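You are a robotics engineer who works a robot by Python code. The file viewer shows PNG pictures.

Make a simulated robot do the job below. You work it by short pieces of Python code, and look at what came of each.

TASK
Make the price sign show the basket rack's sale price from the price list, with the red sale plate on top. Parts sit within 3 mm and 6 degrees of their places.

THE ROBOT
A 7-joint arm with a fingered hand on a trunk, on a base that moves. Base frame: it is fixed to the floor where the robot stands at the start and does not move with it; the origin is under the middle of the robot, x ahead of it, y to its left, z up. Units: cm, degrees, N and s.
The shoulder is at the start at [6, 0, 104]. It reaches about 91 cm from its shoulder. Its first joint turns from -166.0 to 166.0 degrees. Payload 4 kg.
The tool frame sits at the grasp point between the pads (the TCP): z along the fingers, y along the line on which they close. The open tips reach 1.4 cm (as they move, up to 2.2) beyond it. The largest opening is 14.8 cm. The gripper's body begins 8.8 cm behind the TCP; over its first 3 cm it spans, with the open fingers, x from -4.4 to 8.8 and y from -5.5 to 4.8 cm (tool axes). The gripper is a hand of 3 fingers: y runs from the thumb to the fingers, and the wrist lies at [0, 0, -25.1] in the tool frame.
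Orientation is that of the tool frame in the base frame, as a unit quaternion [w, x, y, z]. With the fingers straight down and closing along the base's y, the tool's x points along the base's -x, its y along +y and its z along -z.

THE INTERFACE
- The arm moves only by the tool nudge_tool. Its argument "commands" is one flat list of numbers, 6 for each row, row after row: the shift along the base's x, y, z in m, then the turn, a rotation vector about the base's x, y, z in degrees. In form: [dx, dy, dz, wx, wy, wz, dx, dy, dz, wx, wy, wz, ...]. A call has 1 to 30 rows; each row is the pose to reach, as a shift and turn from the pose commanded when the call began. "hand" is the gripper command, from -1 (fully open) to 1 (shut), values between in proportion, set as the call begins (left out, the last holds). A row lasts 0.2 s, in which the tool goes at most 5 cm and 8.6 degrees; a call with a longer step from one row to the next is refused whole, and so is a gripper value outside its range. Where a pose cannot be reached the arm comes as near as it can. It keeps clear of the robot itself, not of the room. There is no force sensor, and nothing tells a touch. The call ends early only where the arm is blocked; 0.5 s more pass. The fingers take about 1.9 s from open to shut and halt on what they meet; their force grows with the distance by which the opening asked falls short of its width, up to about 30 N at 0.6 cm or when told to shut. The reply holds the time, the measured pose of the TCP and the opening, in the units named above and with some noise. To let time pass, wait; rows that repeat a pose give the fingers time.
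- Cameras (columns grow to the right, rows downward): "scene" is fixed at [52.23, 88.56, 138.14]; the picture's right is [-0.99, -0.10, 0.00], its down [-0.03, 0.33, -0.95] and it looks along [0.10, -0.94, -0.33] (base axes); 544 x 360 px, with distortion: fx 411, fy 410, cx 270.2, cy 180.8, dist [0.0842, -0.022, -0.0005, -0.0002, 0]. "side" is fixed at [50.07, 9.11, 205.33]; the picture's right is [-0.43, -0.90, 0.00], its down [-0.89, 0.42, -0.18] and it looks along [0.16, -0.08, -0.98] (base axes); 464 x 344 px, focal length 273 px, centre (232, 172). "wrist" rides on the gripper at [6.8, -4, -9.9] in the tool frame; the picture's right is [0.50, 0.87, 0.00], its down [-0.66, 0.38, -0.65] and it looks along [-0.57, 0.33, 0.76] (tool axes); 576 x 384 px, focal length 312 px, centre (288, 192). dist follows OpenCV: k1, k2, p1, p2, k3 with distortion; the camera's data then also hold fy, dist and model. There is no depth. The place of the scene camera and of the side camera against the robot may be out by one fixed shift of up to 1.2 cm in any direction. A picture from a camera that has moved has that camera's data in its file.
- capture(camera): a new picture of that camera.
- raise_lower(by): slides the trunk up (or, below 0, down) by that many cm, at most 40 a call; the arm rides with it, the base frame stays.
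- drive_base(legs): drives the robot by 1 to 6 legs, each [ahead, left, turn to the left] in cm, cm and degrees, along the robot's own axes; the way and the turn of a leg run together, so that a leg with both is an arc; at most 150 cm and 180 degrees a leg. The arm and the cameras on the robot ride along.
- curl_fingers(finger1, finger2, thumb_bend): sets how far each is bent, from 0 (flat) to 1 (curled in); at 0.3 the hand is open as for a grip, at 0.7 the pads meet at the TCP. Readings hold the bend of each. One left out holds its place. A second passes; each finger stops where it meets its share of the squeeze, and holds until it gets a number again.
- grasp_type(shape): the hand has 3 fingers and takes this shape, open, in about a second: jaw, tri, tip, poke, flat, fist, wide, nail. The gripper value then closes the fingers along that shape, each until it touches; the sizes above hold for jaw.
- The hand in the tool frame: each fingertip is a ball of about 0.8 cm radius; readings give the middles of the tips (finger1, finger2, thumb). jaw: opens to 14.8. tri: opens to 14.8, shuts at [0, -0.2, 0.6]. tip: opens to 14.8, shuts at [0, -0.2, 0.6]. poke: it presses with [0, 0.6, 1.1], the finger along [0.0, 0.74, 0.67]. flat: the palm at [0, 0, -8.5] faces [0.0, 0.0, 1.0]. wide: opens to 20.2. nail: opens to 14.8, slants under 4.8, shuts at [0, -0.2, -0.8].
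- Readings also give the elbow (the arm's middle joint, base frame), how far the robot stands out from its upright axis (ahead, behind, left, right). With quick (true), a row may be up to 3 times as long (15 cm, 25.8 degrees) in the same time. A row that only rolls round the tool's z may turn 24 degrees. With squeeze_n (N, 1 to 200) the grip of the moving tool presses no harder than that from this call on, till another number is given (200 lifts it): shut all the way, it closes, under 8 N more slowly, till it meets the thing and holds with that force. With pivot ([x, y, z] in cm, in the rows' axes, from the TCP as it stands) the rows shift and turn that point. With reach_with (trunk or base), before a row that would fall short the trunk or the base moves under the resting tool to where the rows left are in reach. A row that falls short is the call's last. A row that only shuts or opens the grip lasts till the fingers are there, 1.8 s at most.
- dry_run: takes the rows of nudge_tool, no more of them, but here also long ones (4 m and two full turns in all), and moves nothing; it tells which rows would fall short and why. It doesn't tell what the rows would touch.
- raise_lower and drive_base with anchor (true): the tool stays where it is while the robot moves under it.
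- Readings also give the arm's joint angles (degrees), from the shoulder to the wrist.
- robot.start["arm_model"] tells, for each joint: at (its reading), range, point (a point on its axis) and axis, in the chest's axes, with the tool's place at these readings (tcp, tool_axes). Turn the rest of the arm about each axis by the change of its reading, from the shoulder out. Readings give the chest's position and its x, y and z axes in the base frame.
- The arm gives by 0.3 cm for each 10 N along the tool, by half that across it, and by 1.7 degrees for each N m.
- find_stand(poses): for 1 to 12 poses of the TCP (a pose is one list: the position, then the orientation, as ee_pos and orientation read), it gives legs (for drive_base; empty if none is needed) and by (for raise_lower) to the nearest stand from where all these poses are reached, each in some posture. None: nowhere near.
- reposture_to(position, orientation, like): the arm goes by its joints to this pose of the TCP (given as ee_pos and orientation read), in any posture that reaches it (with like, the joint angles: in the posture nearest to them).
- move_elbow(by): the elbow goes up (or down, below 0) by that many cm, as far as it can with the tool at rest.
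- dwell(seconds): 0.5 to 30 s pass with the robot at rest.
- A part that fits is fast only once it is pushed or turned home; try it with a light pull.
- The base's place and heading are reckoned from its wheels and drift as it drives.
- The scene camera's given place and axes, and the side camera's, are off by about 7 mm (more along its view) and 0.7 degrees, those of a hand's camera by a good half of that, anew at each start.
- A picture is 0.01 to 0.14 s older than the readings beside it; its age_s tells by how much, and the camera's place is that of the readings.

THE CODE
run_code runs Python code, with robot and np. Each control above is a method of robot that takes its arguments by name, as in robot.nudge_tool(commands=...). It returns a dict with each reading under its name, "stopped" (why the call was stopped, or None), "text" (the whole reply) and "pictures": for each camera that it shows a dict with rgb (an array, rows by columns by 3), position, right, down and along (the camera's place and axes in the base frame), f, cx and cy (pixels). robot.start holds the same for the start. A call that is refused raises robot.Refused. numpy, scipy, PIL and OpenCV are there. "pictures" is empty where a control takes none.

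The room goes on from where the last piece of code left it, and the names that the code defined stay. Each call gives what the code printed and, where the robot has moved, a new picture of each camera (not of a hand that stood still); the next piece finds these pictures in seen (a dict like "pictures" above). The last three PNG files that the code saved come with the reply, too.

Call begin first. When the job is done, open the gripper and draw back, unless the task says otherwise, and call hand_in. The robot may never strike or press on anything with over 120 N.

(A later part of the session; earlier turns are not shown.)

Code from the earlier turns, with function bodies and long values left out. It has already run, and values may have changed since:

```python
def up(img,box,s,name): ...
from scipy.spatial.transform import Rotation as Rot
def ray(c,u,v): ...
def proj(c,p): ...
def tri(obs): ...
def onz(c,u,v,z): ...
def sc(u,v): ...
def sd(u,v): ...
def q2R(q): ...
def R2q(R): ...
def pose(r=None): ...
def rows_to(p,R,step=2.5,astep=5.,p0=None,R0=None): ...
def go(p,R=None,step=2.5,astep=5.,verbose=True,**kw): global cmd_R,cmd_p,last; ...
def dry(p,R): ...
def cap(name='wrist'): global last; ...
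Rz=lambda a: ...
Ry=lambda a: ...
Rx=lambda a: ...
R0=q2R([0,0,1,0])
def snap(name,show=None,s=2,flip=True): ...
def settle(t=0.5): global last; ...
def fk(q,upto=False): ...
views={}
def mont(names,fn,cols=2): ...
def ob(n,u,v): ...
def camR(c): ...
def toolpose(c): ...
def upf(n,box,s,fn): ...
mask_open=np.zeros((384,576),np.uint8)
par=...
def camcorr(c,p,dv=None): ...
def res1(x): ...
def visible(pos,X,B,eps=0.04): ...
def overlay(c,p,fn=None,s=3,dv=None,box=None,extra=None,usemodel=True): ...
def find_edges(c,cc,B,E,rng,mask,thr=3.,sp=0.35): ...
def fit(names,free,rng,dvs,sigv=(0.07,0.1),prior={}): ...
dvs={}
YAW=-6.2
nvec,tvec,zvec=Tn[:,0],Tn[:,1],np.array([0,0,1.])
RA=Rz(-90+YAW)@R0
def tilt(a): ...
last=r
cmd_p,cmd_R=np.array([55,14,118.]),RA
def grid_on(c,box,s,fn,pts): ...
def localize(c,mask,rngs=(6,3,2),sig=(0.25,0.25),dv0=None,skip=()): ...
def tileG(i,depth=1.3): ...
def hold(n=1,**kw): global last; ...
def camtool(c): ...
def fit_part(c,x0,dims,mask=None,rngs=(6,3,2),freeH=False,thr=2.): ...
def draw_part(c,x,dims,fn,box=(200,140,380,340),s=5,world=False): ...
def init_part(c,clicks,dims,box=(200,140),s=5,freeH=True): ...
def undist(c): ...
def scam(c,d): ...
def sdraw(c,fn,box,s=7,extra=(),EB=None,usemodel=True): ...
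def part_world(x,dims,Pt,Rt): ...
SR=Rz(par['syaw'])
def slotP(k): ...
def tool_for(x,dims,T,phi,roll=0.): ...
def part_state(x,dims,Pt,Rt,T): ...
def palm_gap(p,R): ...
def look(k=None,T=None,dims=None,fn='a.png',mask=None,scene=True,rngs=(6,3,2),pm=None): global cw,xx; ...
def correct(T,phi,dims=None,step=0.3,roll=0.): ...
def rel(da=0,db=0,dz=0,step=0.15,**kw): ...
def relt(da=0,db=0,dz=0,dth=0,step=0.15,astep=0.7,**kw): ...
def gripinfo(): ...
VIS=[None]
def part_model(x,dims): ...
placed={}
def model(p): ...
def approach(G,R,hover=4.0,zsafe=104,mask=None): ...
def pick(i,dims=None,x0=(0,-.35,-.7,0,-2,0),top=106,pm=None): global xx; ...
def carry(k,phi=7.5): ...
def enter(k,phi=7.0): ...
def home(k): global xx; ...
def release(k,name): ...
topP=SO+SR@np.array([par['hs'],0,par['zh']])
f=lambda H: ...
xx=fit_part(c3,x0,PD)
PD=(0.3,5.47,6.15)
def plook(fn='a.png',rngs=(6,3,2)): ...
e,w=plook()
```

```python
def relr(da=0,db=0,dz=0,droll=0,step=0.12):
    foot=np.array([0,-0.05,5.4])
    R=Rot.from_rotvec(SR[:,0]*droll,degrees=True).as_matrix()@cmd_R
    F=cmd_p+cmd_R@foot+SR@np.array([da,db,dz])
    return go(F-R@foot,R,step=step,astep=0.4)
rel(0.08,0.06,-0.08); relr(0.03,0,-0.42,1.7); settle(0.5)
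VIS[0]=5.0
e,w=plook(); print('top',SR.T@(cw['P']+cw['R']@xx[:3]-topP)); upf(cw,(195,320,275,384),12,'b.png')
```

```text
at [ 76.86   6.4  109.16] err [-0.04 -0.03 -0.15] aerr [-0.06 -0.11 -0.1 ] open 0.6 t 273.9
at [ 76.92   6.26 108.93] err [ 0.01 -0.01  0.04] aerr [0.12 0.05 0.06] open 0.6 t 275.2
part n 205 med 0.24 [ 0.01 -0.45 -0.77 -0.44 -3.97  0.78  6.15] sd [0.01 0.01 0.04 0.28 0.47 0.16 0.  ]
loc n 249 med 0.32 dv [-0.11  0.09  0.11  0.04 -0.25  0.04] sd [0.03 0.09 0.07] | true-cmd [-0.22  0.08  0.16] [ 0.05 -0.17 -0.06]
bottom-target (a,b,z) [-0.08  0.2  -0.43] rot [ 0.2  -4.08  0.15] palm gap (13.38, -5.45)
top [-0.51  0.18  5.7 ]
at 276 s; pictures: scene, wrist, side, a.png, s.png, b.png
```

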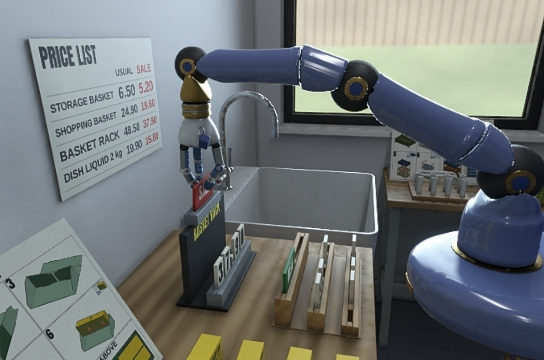

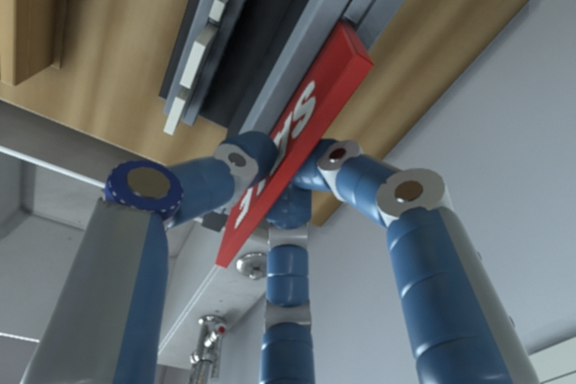

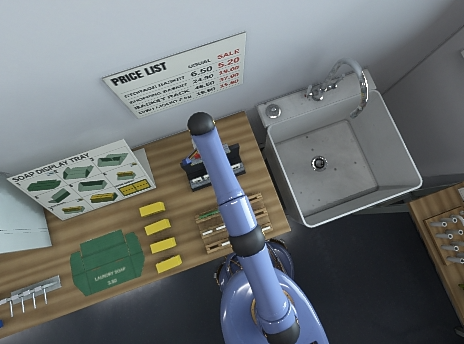

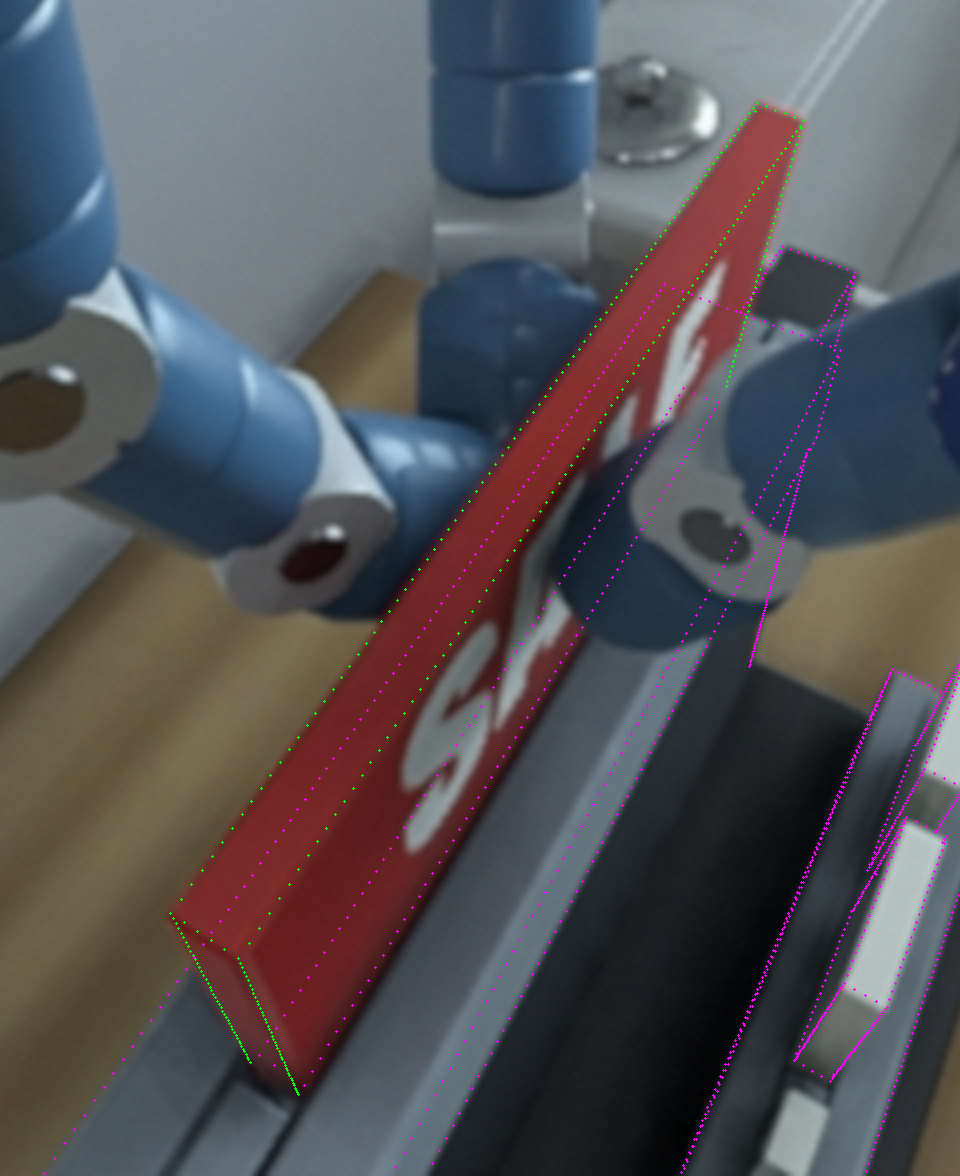

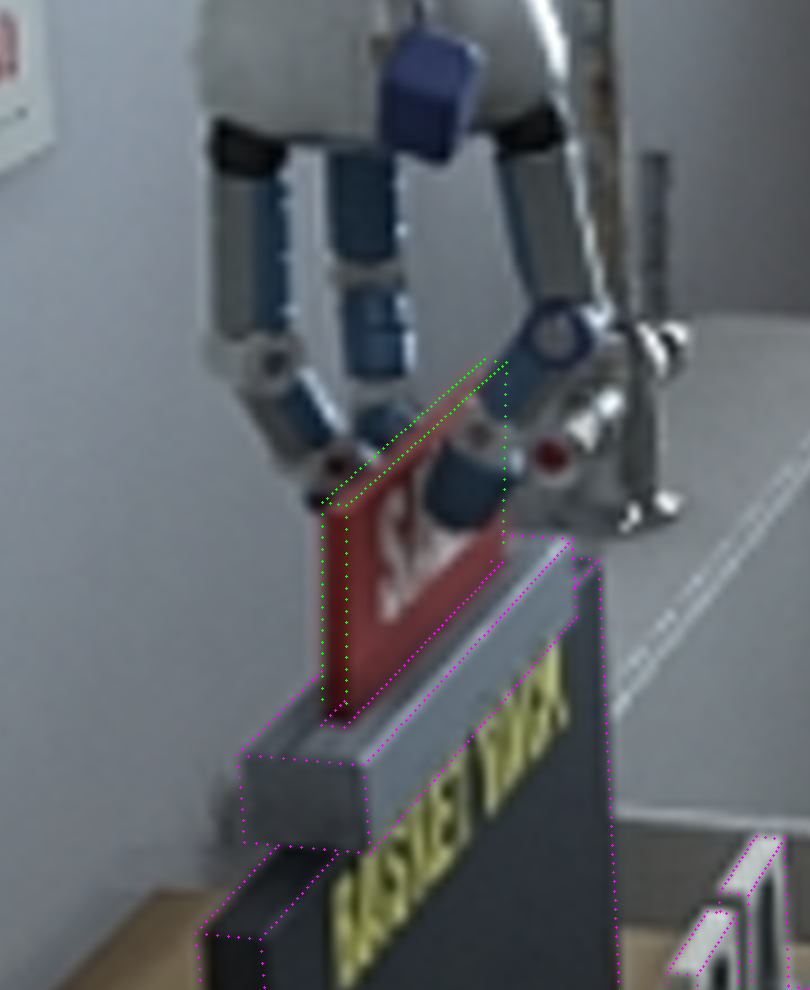

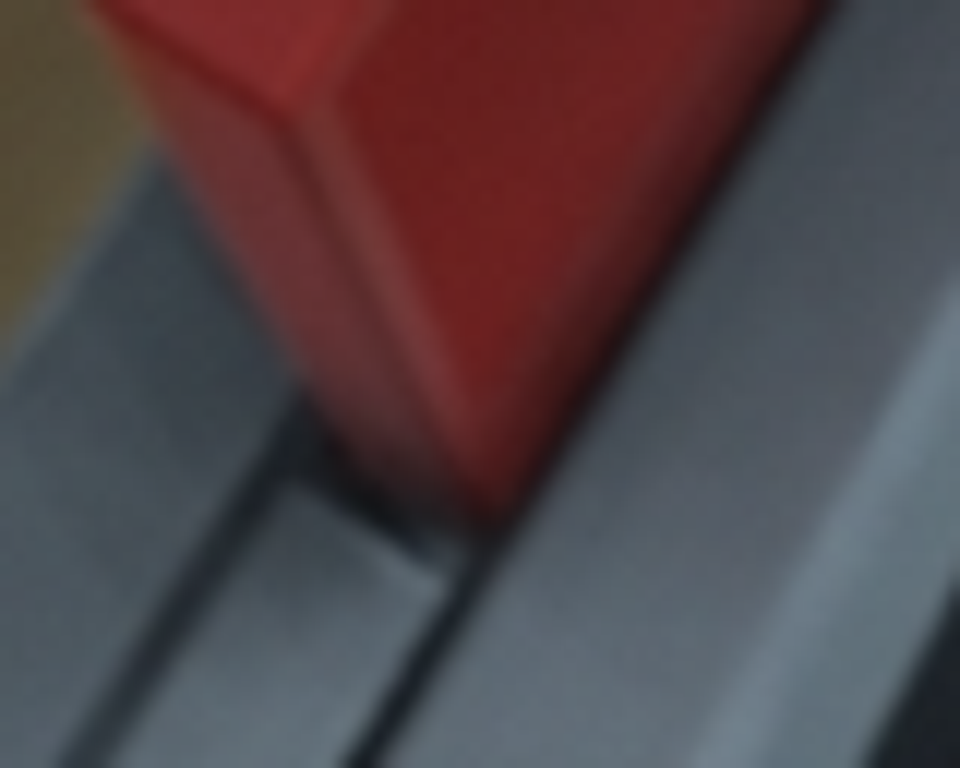

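```python
rel(0.12,-0.03,-0.45); rel(0.28,0,-0.6); settle(0.5)
VIS[0]=4.0; xx[4]=-0.5; xx[1]+=0.08
e,w=plook(); print('top',SR.T@(cw['P']+cw['R']@xx[:3]-topP),last['fingertips'])
```

```text
at [ 76.99   6.28 108.36] err [-0.04  0.05 -0.08] aerr [ 0.12  0.05 -0.1 ] open 0.6 t 277.0
at [ 77.33   6.25 107.92] err [0.02 0.05 0.08] aerr [ 0.12  0.05 -0.1 ] open 0.6 t 278.2
part n 189 med 0.17 [-0.01 -0.36 -0.79  0.36  0.05  1.01  6.15] sd [0.01 0.02 0.04 0.32 0.47 0.17 0.  ]
loc n 246 med 0.30 dv [-0.08  0.11  0.1   0.02 -0.2  -0.01] sd [0.02 0.09 0.07] | true-cmd [-0.24  0.16  0.2 ] [-0.01 -0.12 -0.08]
bottom-target (a,b,z) [-0.04  0.31 -1.43] rot [ 0.96 -0.02  0.38] palm gap (12.38, -5.84)
top [-0.04  0.21  4.72] [[0.57, 0.41, 0.53], [-0.61, 0.38, 0.54], [0.0, -1.22, 0.65]]
at 279 s; pictures: scene, wrist, side, a.png, s.png
```

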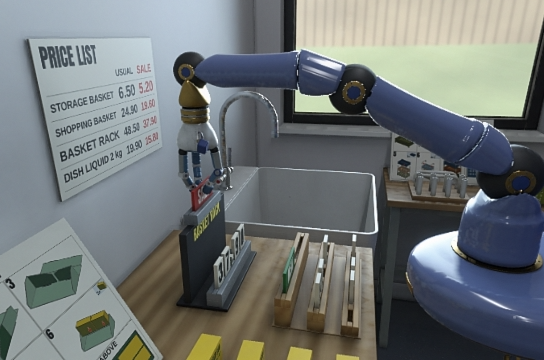

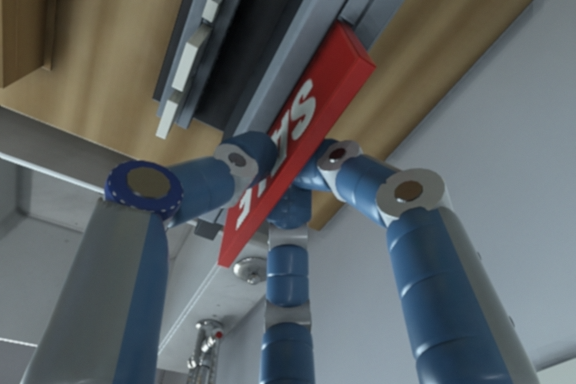

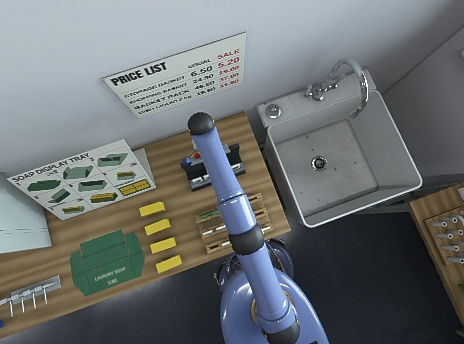

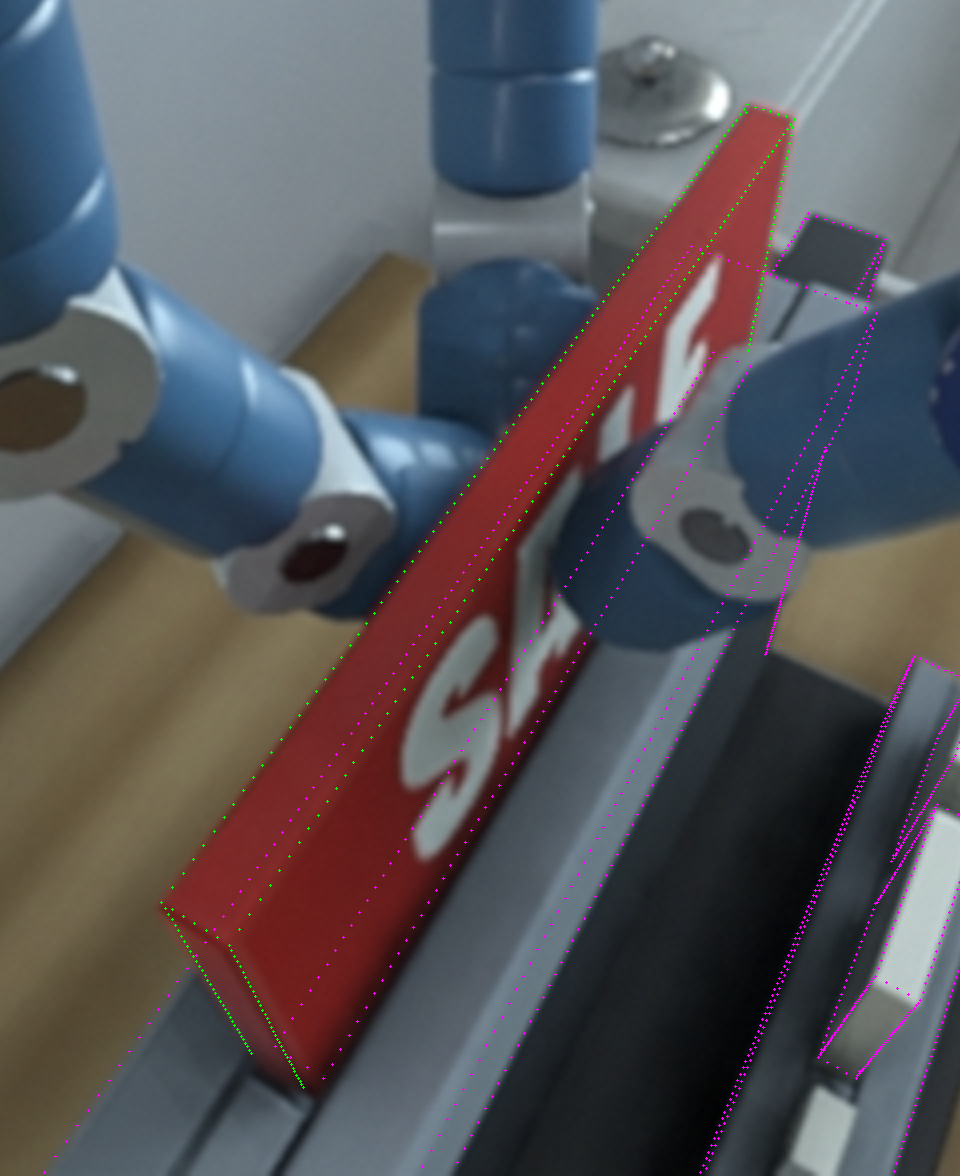

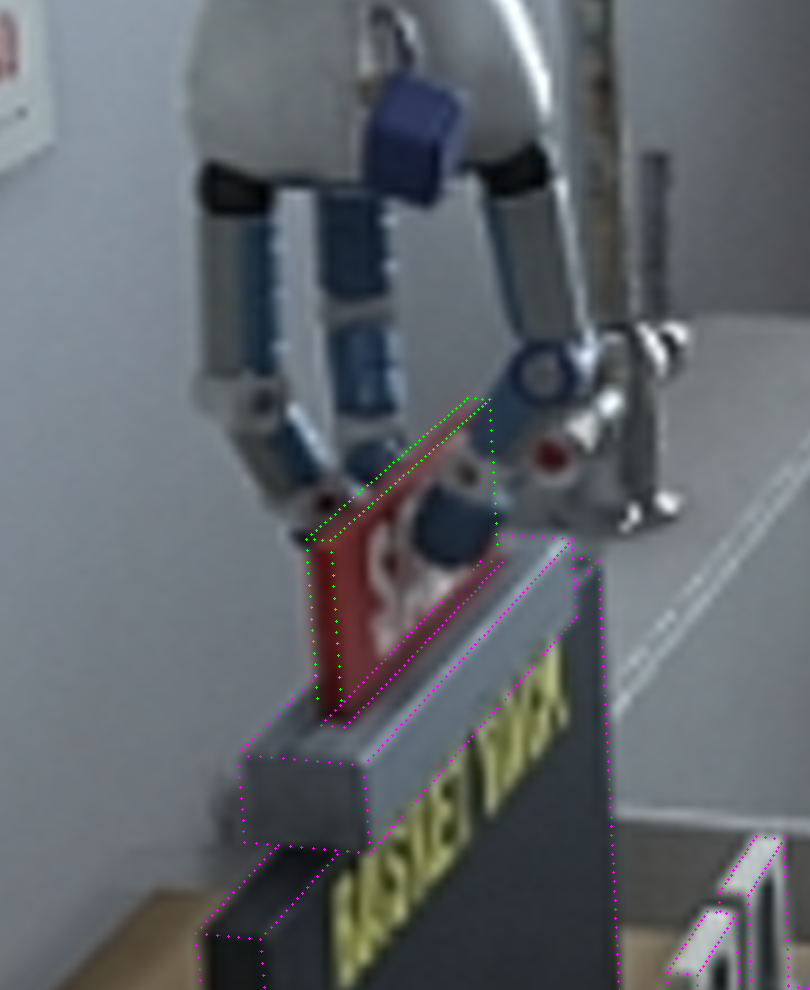

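```python
rel(0,0,-0.32); settle(0.5)
e,w=plook(); print('top',SR.T@(cw['P']+cw['R']@xx[:3]-topP),last['fingertips'])
```

```text
at [ 77.29   6.18 107.85] err [-0.02 -0.02  0.33] aerr [ 0.12  0.05 -0.1 ] open 0.6 t 279.4
part n 189 med 0.19 [-0.01 -0.34 -0.87  0.39  0.73  1.04  6.15] sd [0.01 0.01 0.04 0.31 0.46 0.18 0.  ]
loc n 245 med 0.31 dv [-0.13  0.1   0.15  0.   -0.25  0.03] sd [0.02 0.09 0.07] | true-cmd [-0.2   0.1   0.43] [ 0.14 -0.12 -0.04]
bottom-target (a,b,z) [-0.05  0.27 -1.44] rot [1.14 0.67 0.46] palm gap (12.27, -5.88)
top [0.02 0.14 4.71] [[0.57, 0.41, 0.53], [-0.61, 0.38, 0.54], [0.0, -1.22, 0.65]]
at 280 s; pictures: scene, wrist, side, a.png, s.png
```

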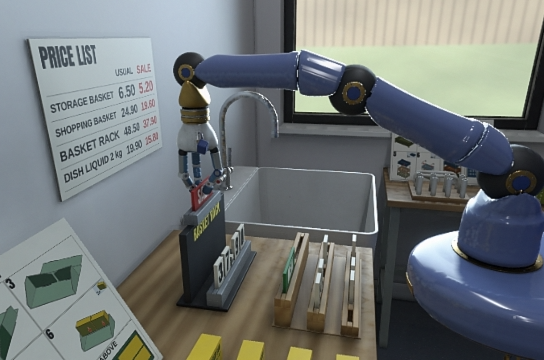

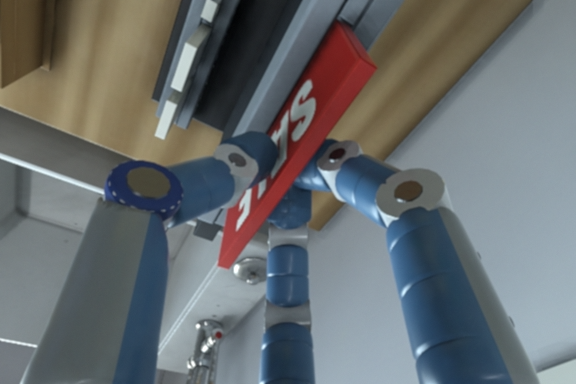

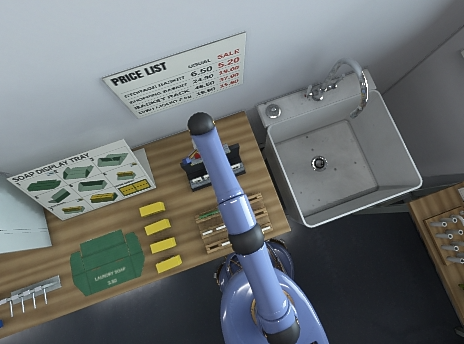

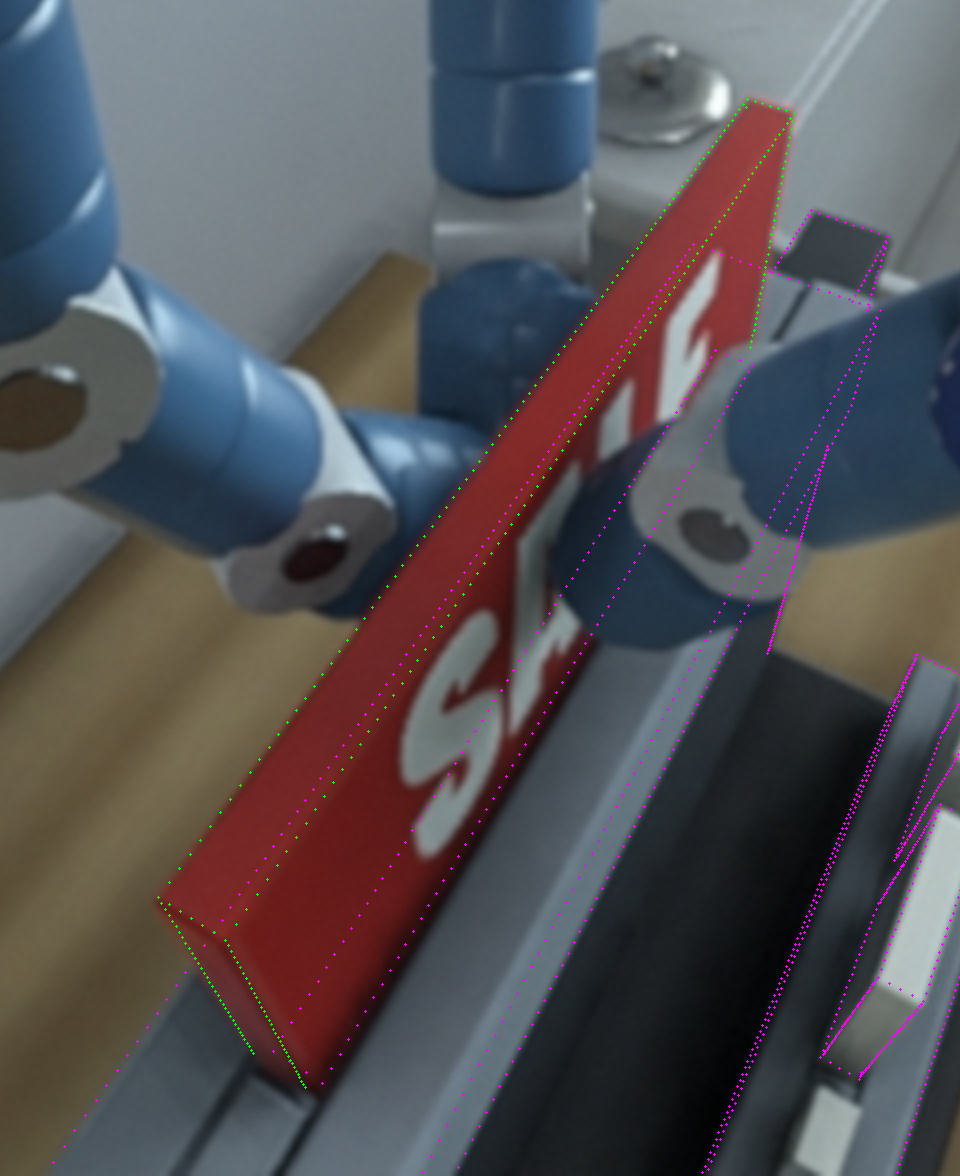

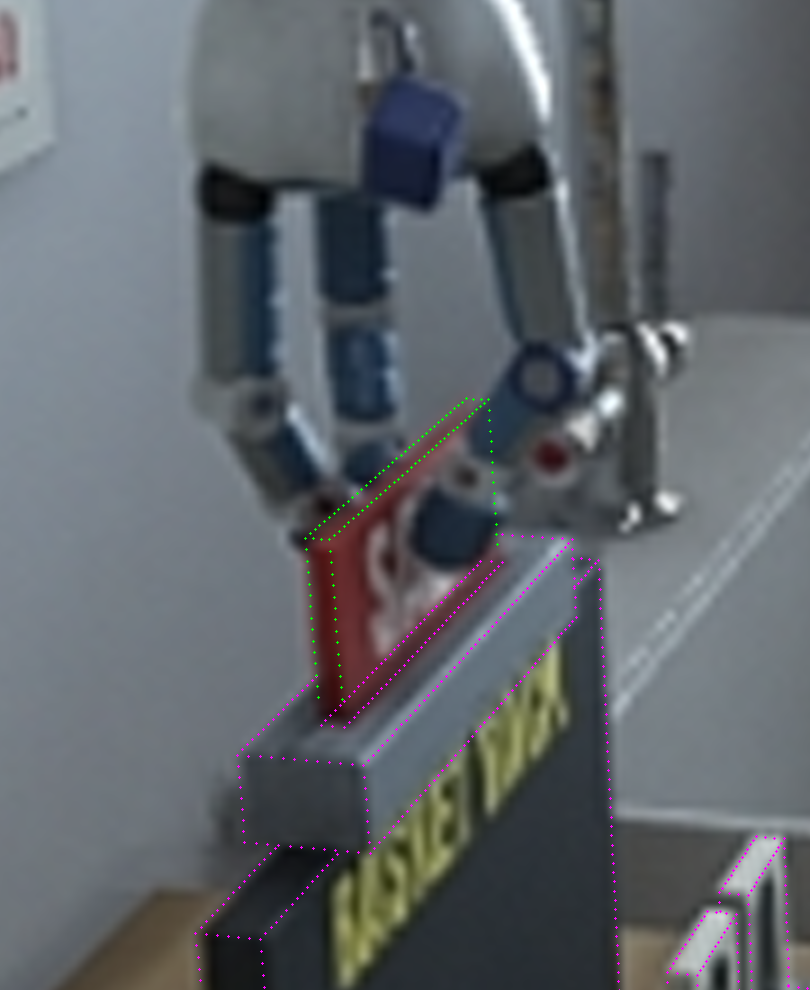

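```python
rel(0,0,0.32); hold(2,hand=0.5); settle(0.5)
print(dry(cmd_p+[0,0,3.6],tilt(4)).split('\n')[0])
assert relt(0,0,3.6,4,step=0.5)
assert relt(-3,0,1.5,3,step=1.0,astep=2)
assert go([58,8,114],RA)
VIS[0]=None
placed['PR']=(topP+[0,0,4.6],SR,PD,4.4)
assert go([54,8,110],Ry(-18)@Rz(-30+YAW)@R0,hand=-1); settle(1.0)
c=snap('e1','a.png')
c=localize(c,mask_open,skip=tuple(placed)); overlay(c,par,'b.png',4,c['dv'],box=(160,40,420,300));
```

```text
at [ 77.3    6.18 107.84] err [-0.01 -0.02 -0.  ] aerr [0.12 0.05 0.06] open 0.6 t 280.7
open 3.58 [[2.31, 1.34, 0.61], [-2.19, 1.26, 0.63], [0.06, -2.65, 0.59]] [0.6, 0.6, 0.6] None
every row is in reach
at [ 77.32   6.12 111.49] err [ 0.04 -0.08  0.02] aerr [-0.    0.16 -0.05] open 3.63 t 284.7
at [ 74.3    6.51 113.01] err [ 0.03 -0.02  0.03] aerr [ 0.14  0.06 -0.06] open 3.63 t 286.1
at [ 58.09   7.76 113.83] err [ 0.09 -0.24 -0.17] aerr [ 0.31 -0.34 -0.12] open 3.62 t 287.9
at [ 53.98   7.88 110.  ] err [-0.02 -0.12  0.  ] aerr [-0.12 -0.23 -0.18] open 14.76 t 291.0
loc n 403 med 0.18 dv [-0.07 -0.05 -0.   -0.11 -0.01  0.05] sd [0.02 0.05 0.04] | true-cmd [-0.07 -0.21  0.02] [-0.   -0.18 -0.21]
at 292 s; pictures: scene, wrist, side, a.png, b.png
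```

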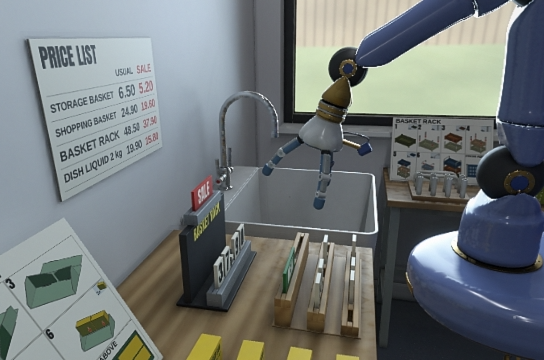

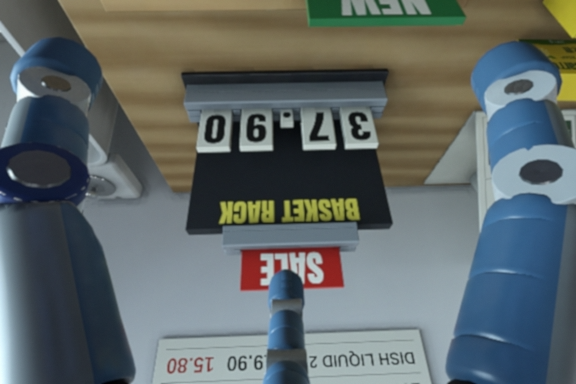

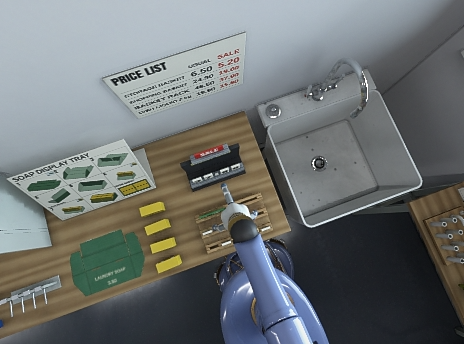

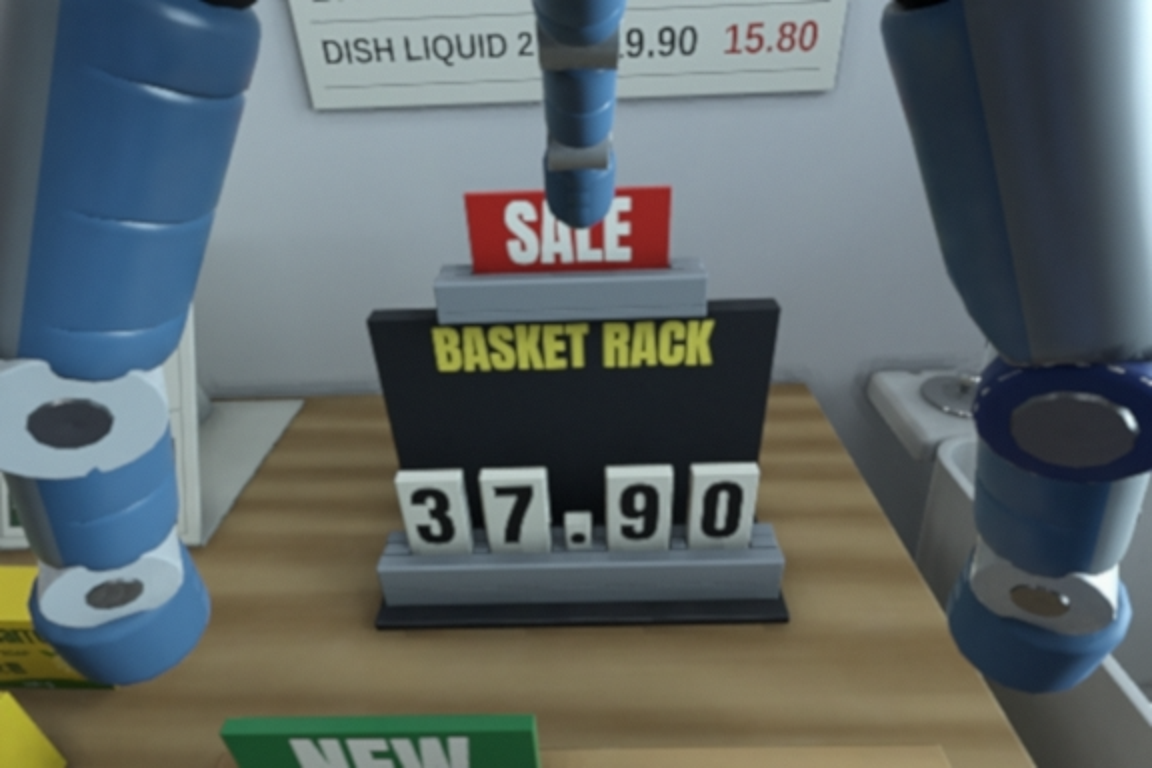

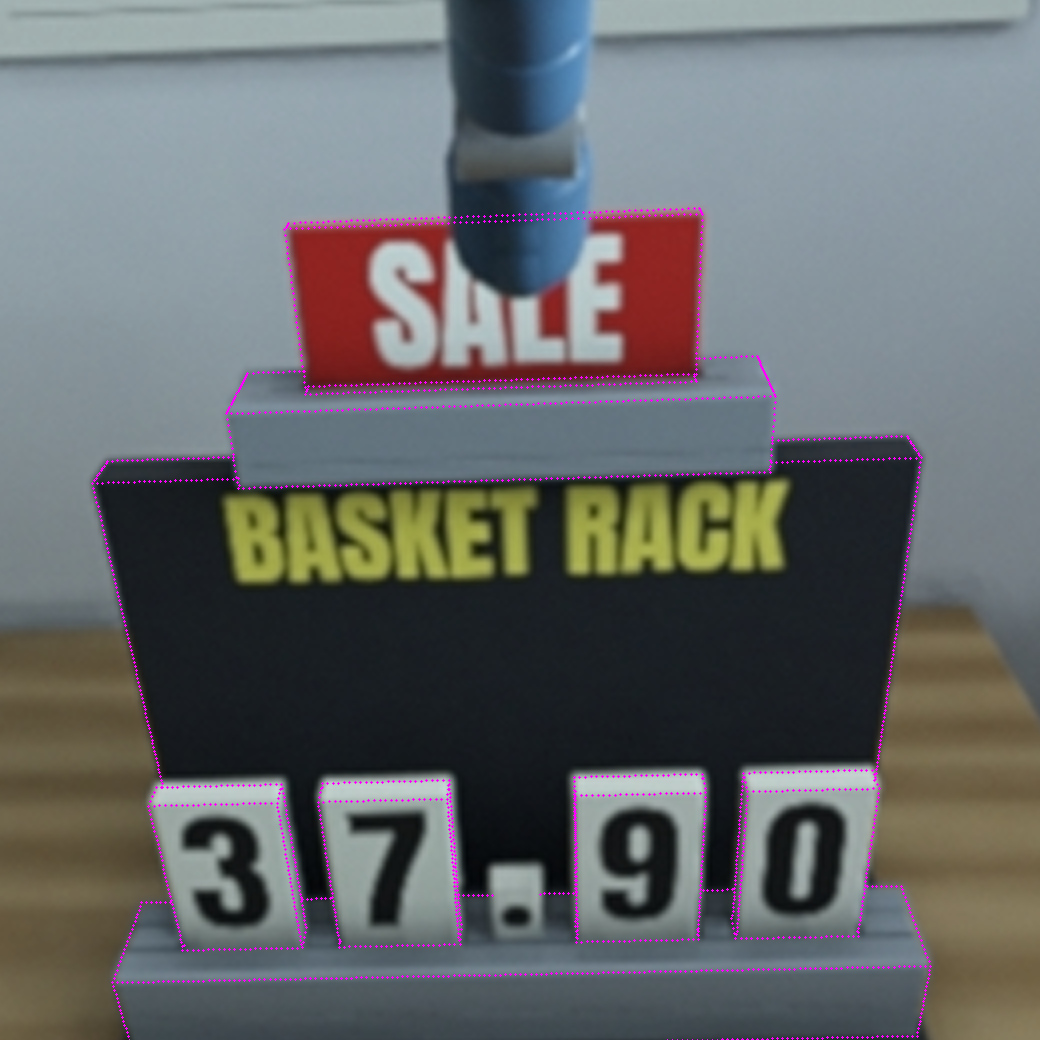

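```python
# standing height above the rack rails at the start, for comparison
def hit_plane(cc,u,v,O,nrm):
    o,d=ray(cc,u,v); return o+d*((O-o)@nrm)/(d@nrm)
cc=camcorr(views['v1'],par,dvs['v1'])
O7=np.array([par['x7'],par['y7'],0])-0.41*nvec; OR=np.array([par['xR'],par['yR'],0])-0.3*nvec
print('tile above rack rail',par['zt2']-hit_plane(cc,575-542/2,383-602/2,O7,nvec)[2],' plate above rack rail',par['zp3']-hit_plane(cc,575-700/2,383-438/2,OR,nvec)[2])
assert go([45,8,116],Rz(-30+YAW)@R0); settle(1.0)
c=snap('e2'); c=localize(c,mask_open); overlay(c,par,'a.png',2,c['dv'])
assert go([42,8,124]); settle(2.0)
cs=cap('scene'); sdraw(cs,'b.png',(165,165,380,345),5)
print(last['text'])
```

```text
tile above rack rail 6.148780530947519  plate above rack rail 4.488160194519736
at [ 44.95   8.1  116.  ] err [-0.05  0.1   0.  ] aerr [-0.18 -0.18 -0.16] open 14.76 t 293.3
loc n 929 med 0.29 dv [-0.15  0.03  0.05  0.13 -0.   -0.01] sd [0.03 0.04 0.05] | true-cmd [ 0.05  0.05 -0.1 ] [ 0.08  0.08 -0.17]
at [ 41.86   8.   123.88] err [-0.14  0.   -0.12] aerr [-0.14 -0.07 -0.16] open 14.76 t 295.6
clock: 297.6
ee_pos: [41.87, 8.0, 123.85]
orientation: [0.0, 0.312, 0.95, -0.001]
opening: 14.76
shape: jaw
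bend: [0.29, 0.3, 0.3]
fingertips: [[7.07, 4.09, 0.58], [-7.09, 4.06, 0.6], [-0.07, -8.18, 0.64]]
joint angles: [6.1, -15.5, 1.6, 109.3, 0.3, 86.3, -58.1]
elbow: [9.34, 10.55, 147.44]
trunk travel left (down, up): [-57.5, 1.5]
robot x, y, heading: [9.0, 10.15, -0.2]
stands out: [42.1, 35.3, 33.2, 31.9]
chest position: [9.07, 9.85, 113.95]
chest axes: [[1.0, 0.0022, 0.0], [-0.0022, 1.0, -0.0001], [0.0, 0.0001, 1.0]]
at 298 s; pictures: scene, wrist, side, a.png, b.png
```

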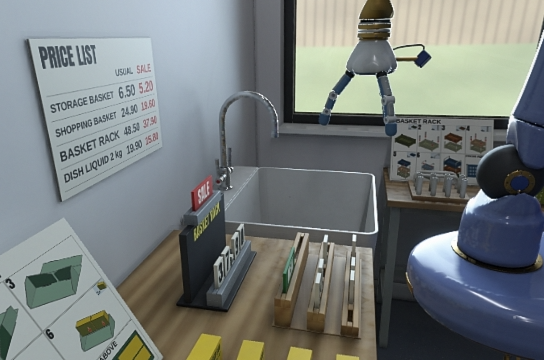

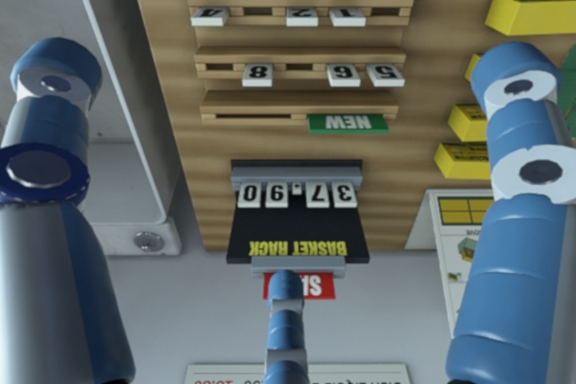

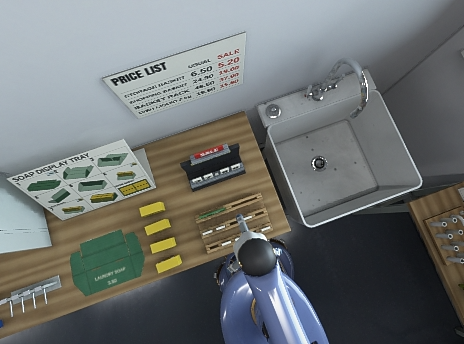

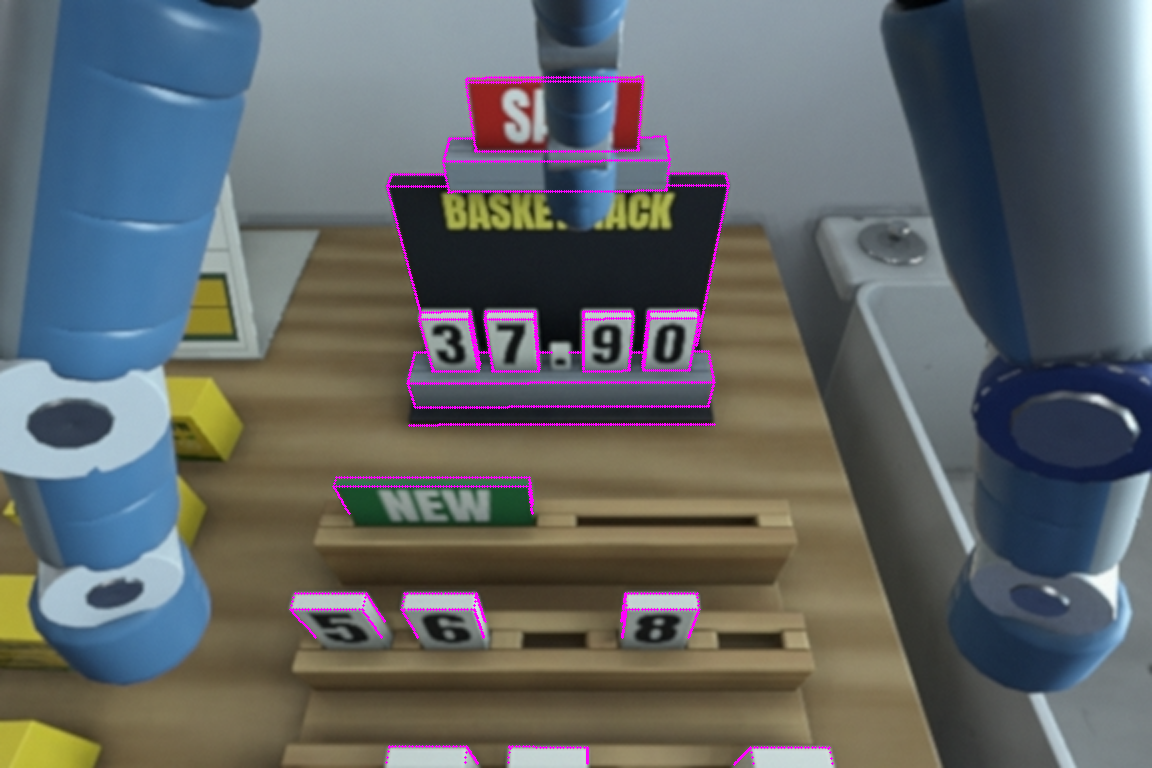

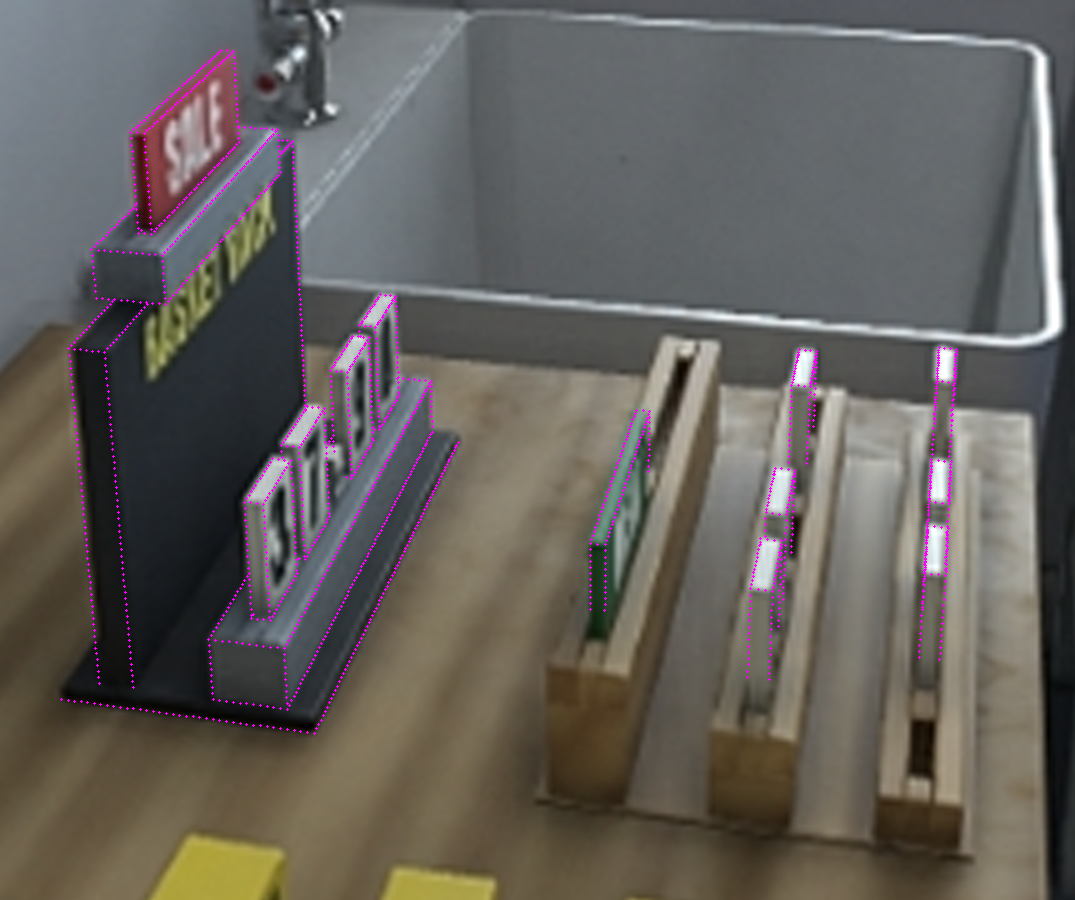

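Request:
hand_in()

```text
Handed in.
```

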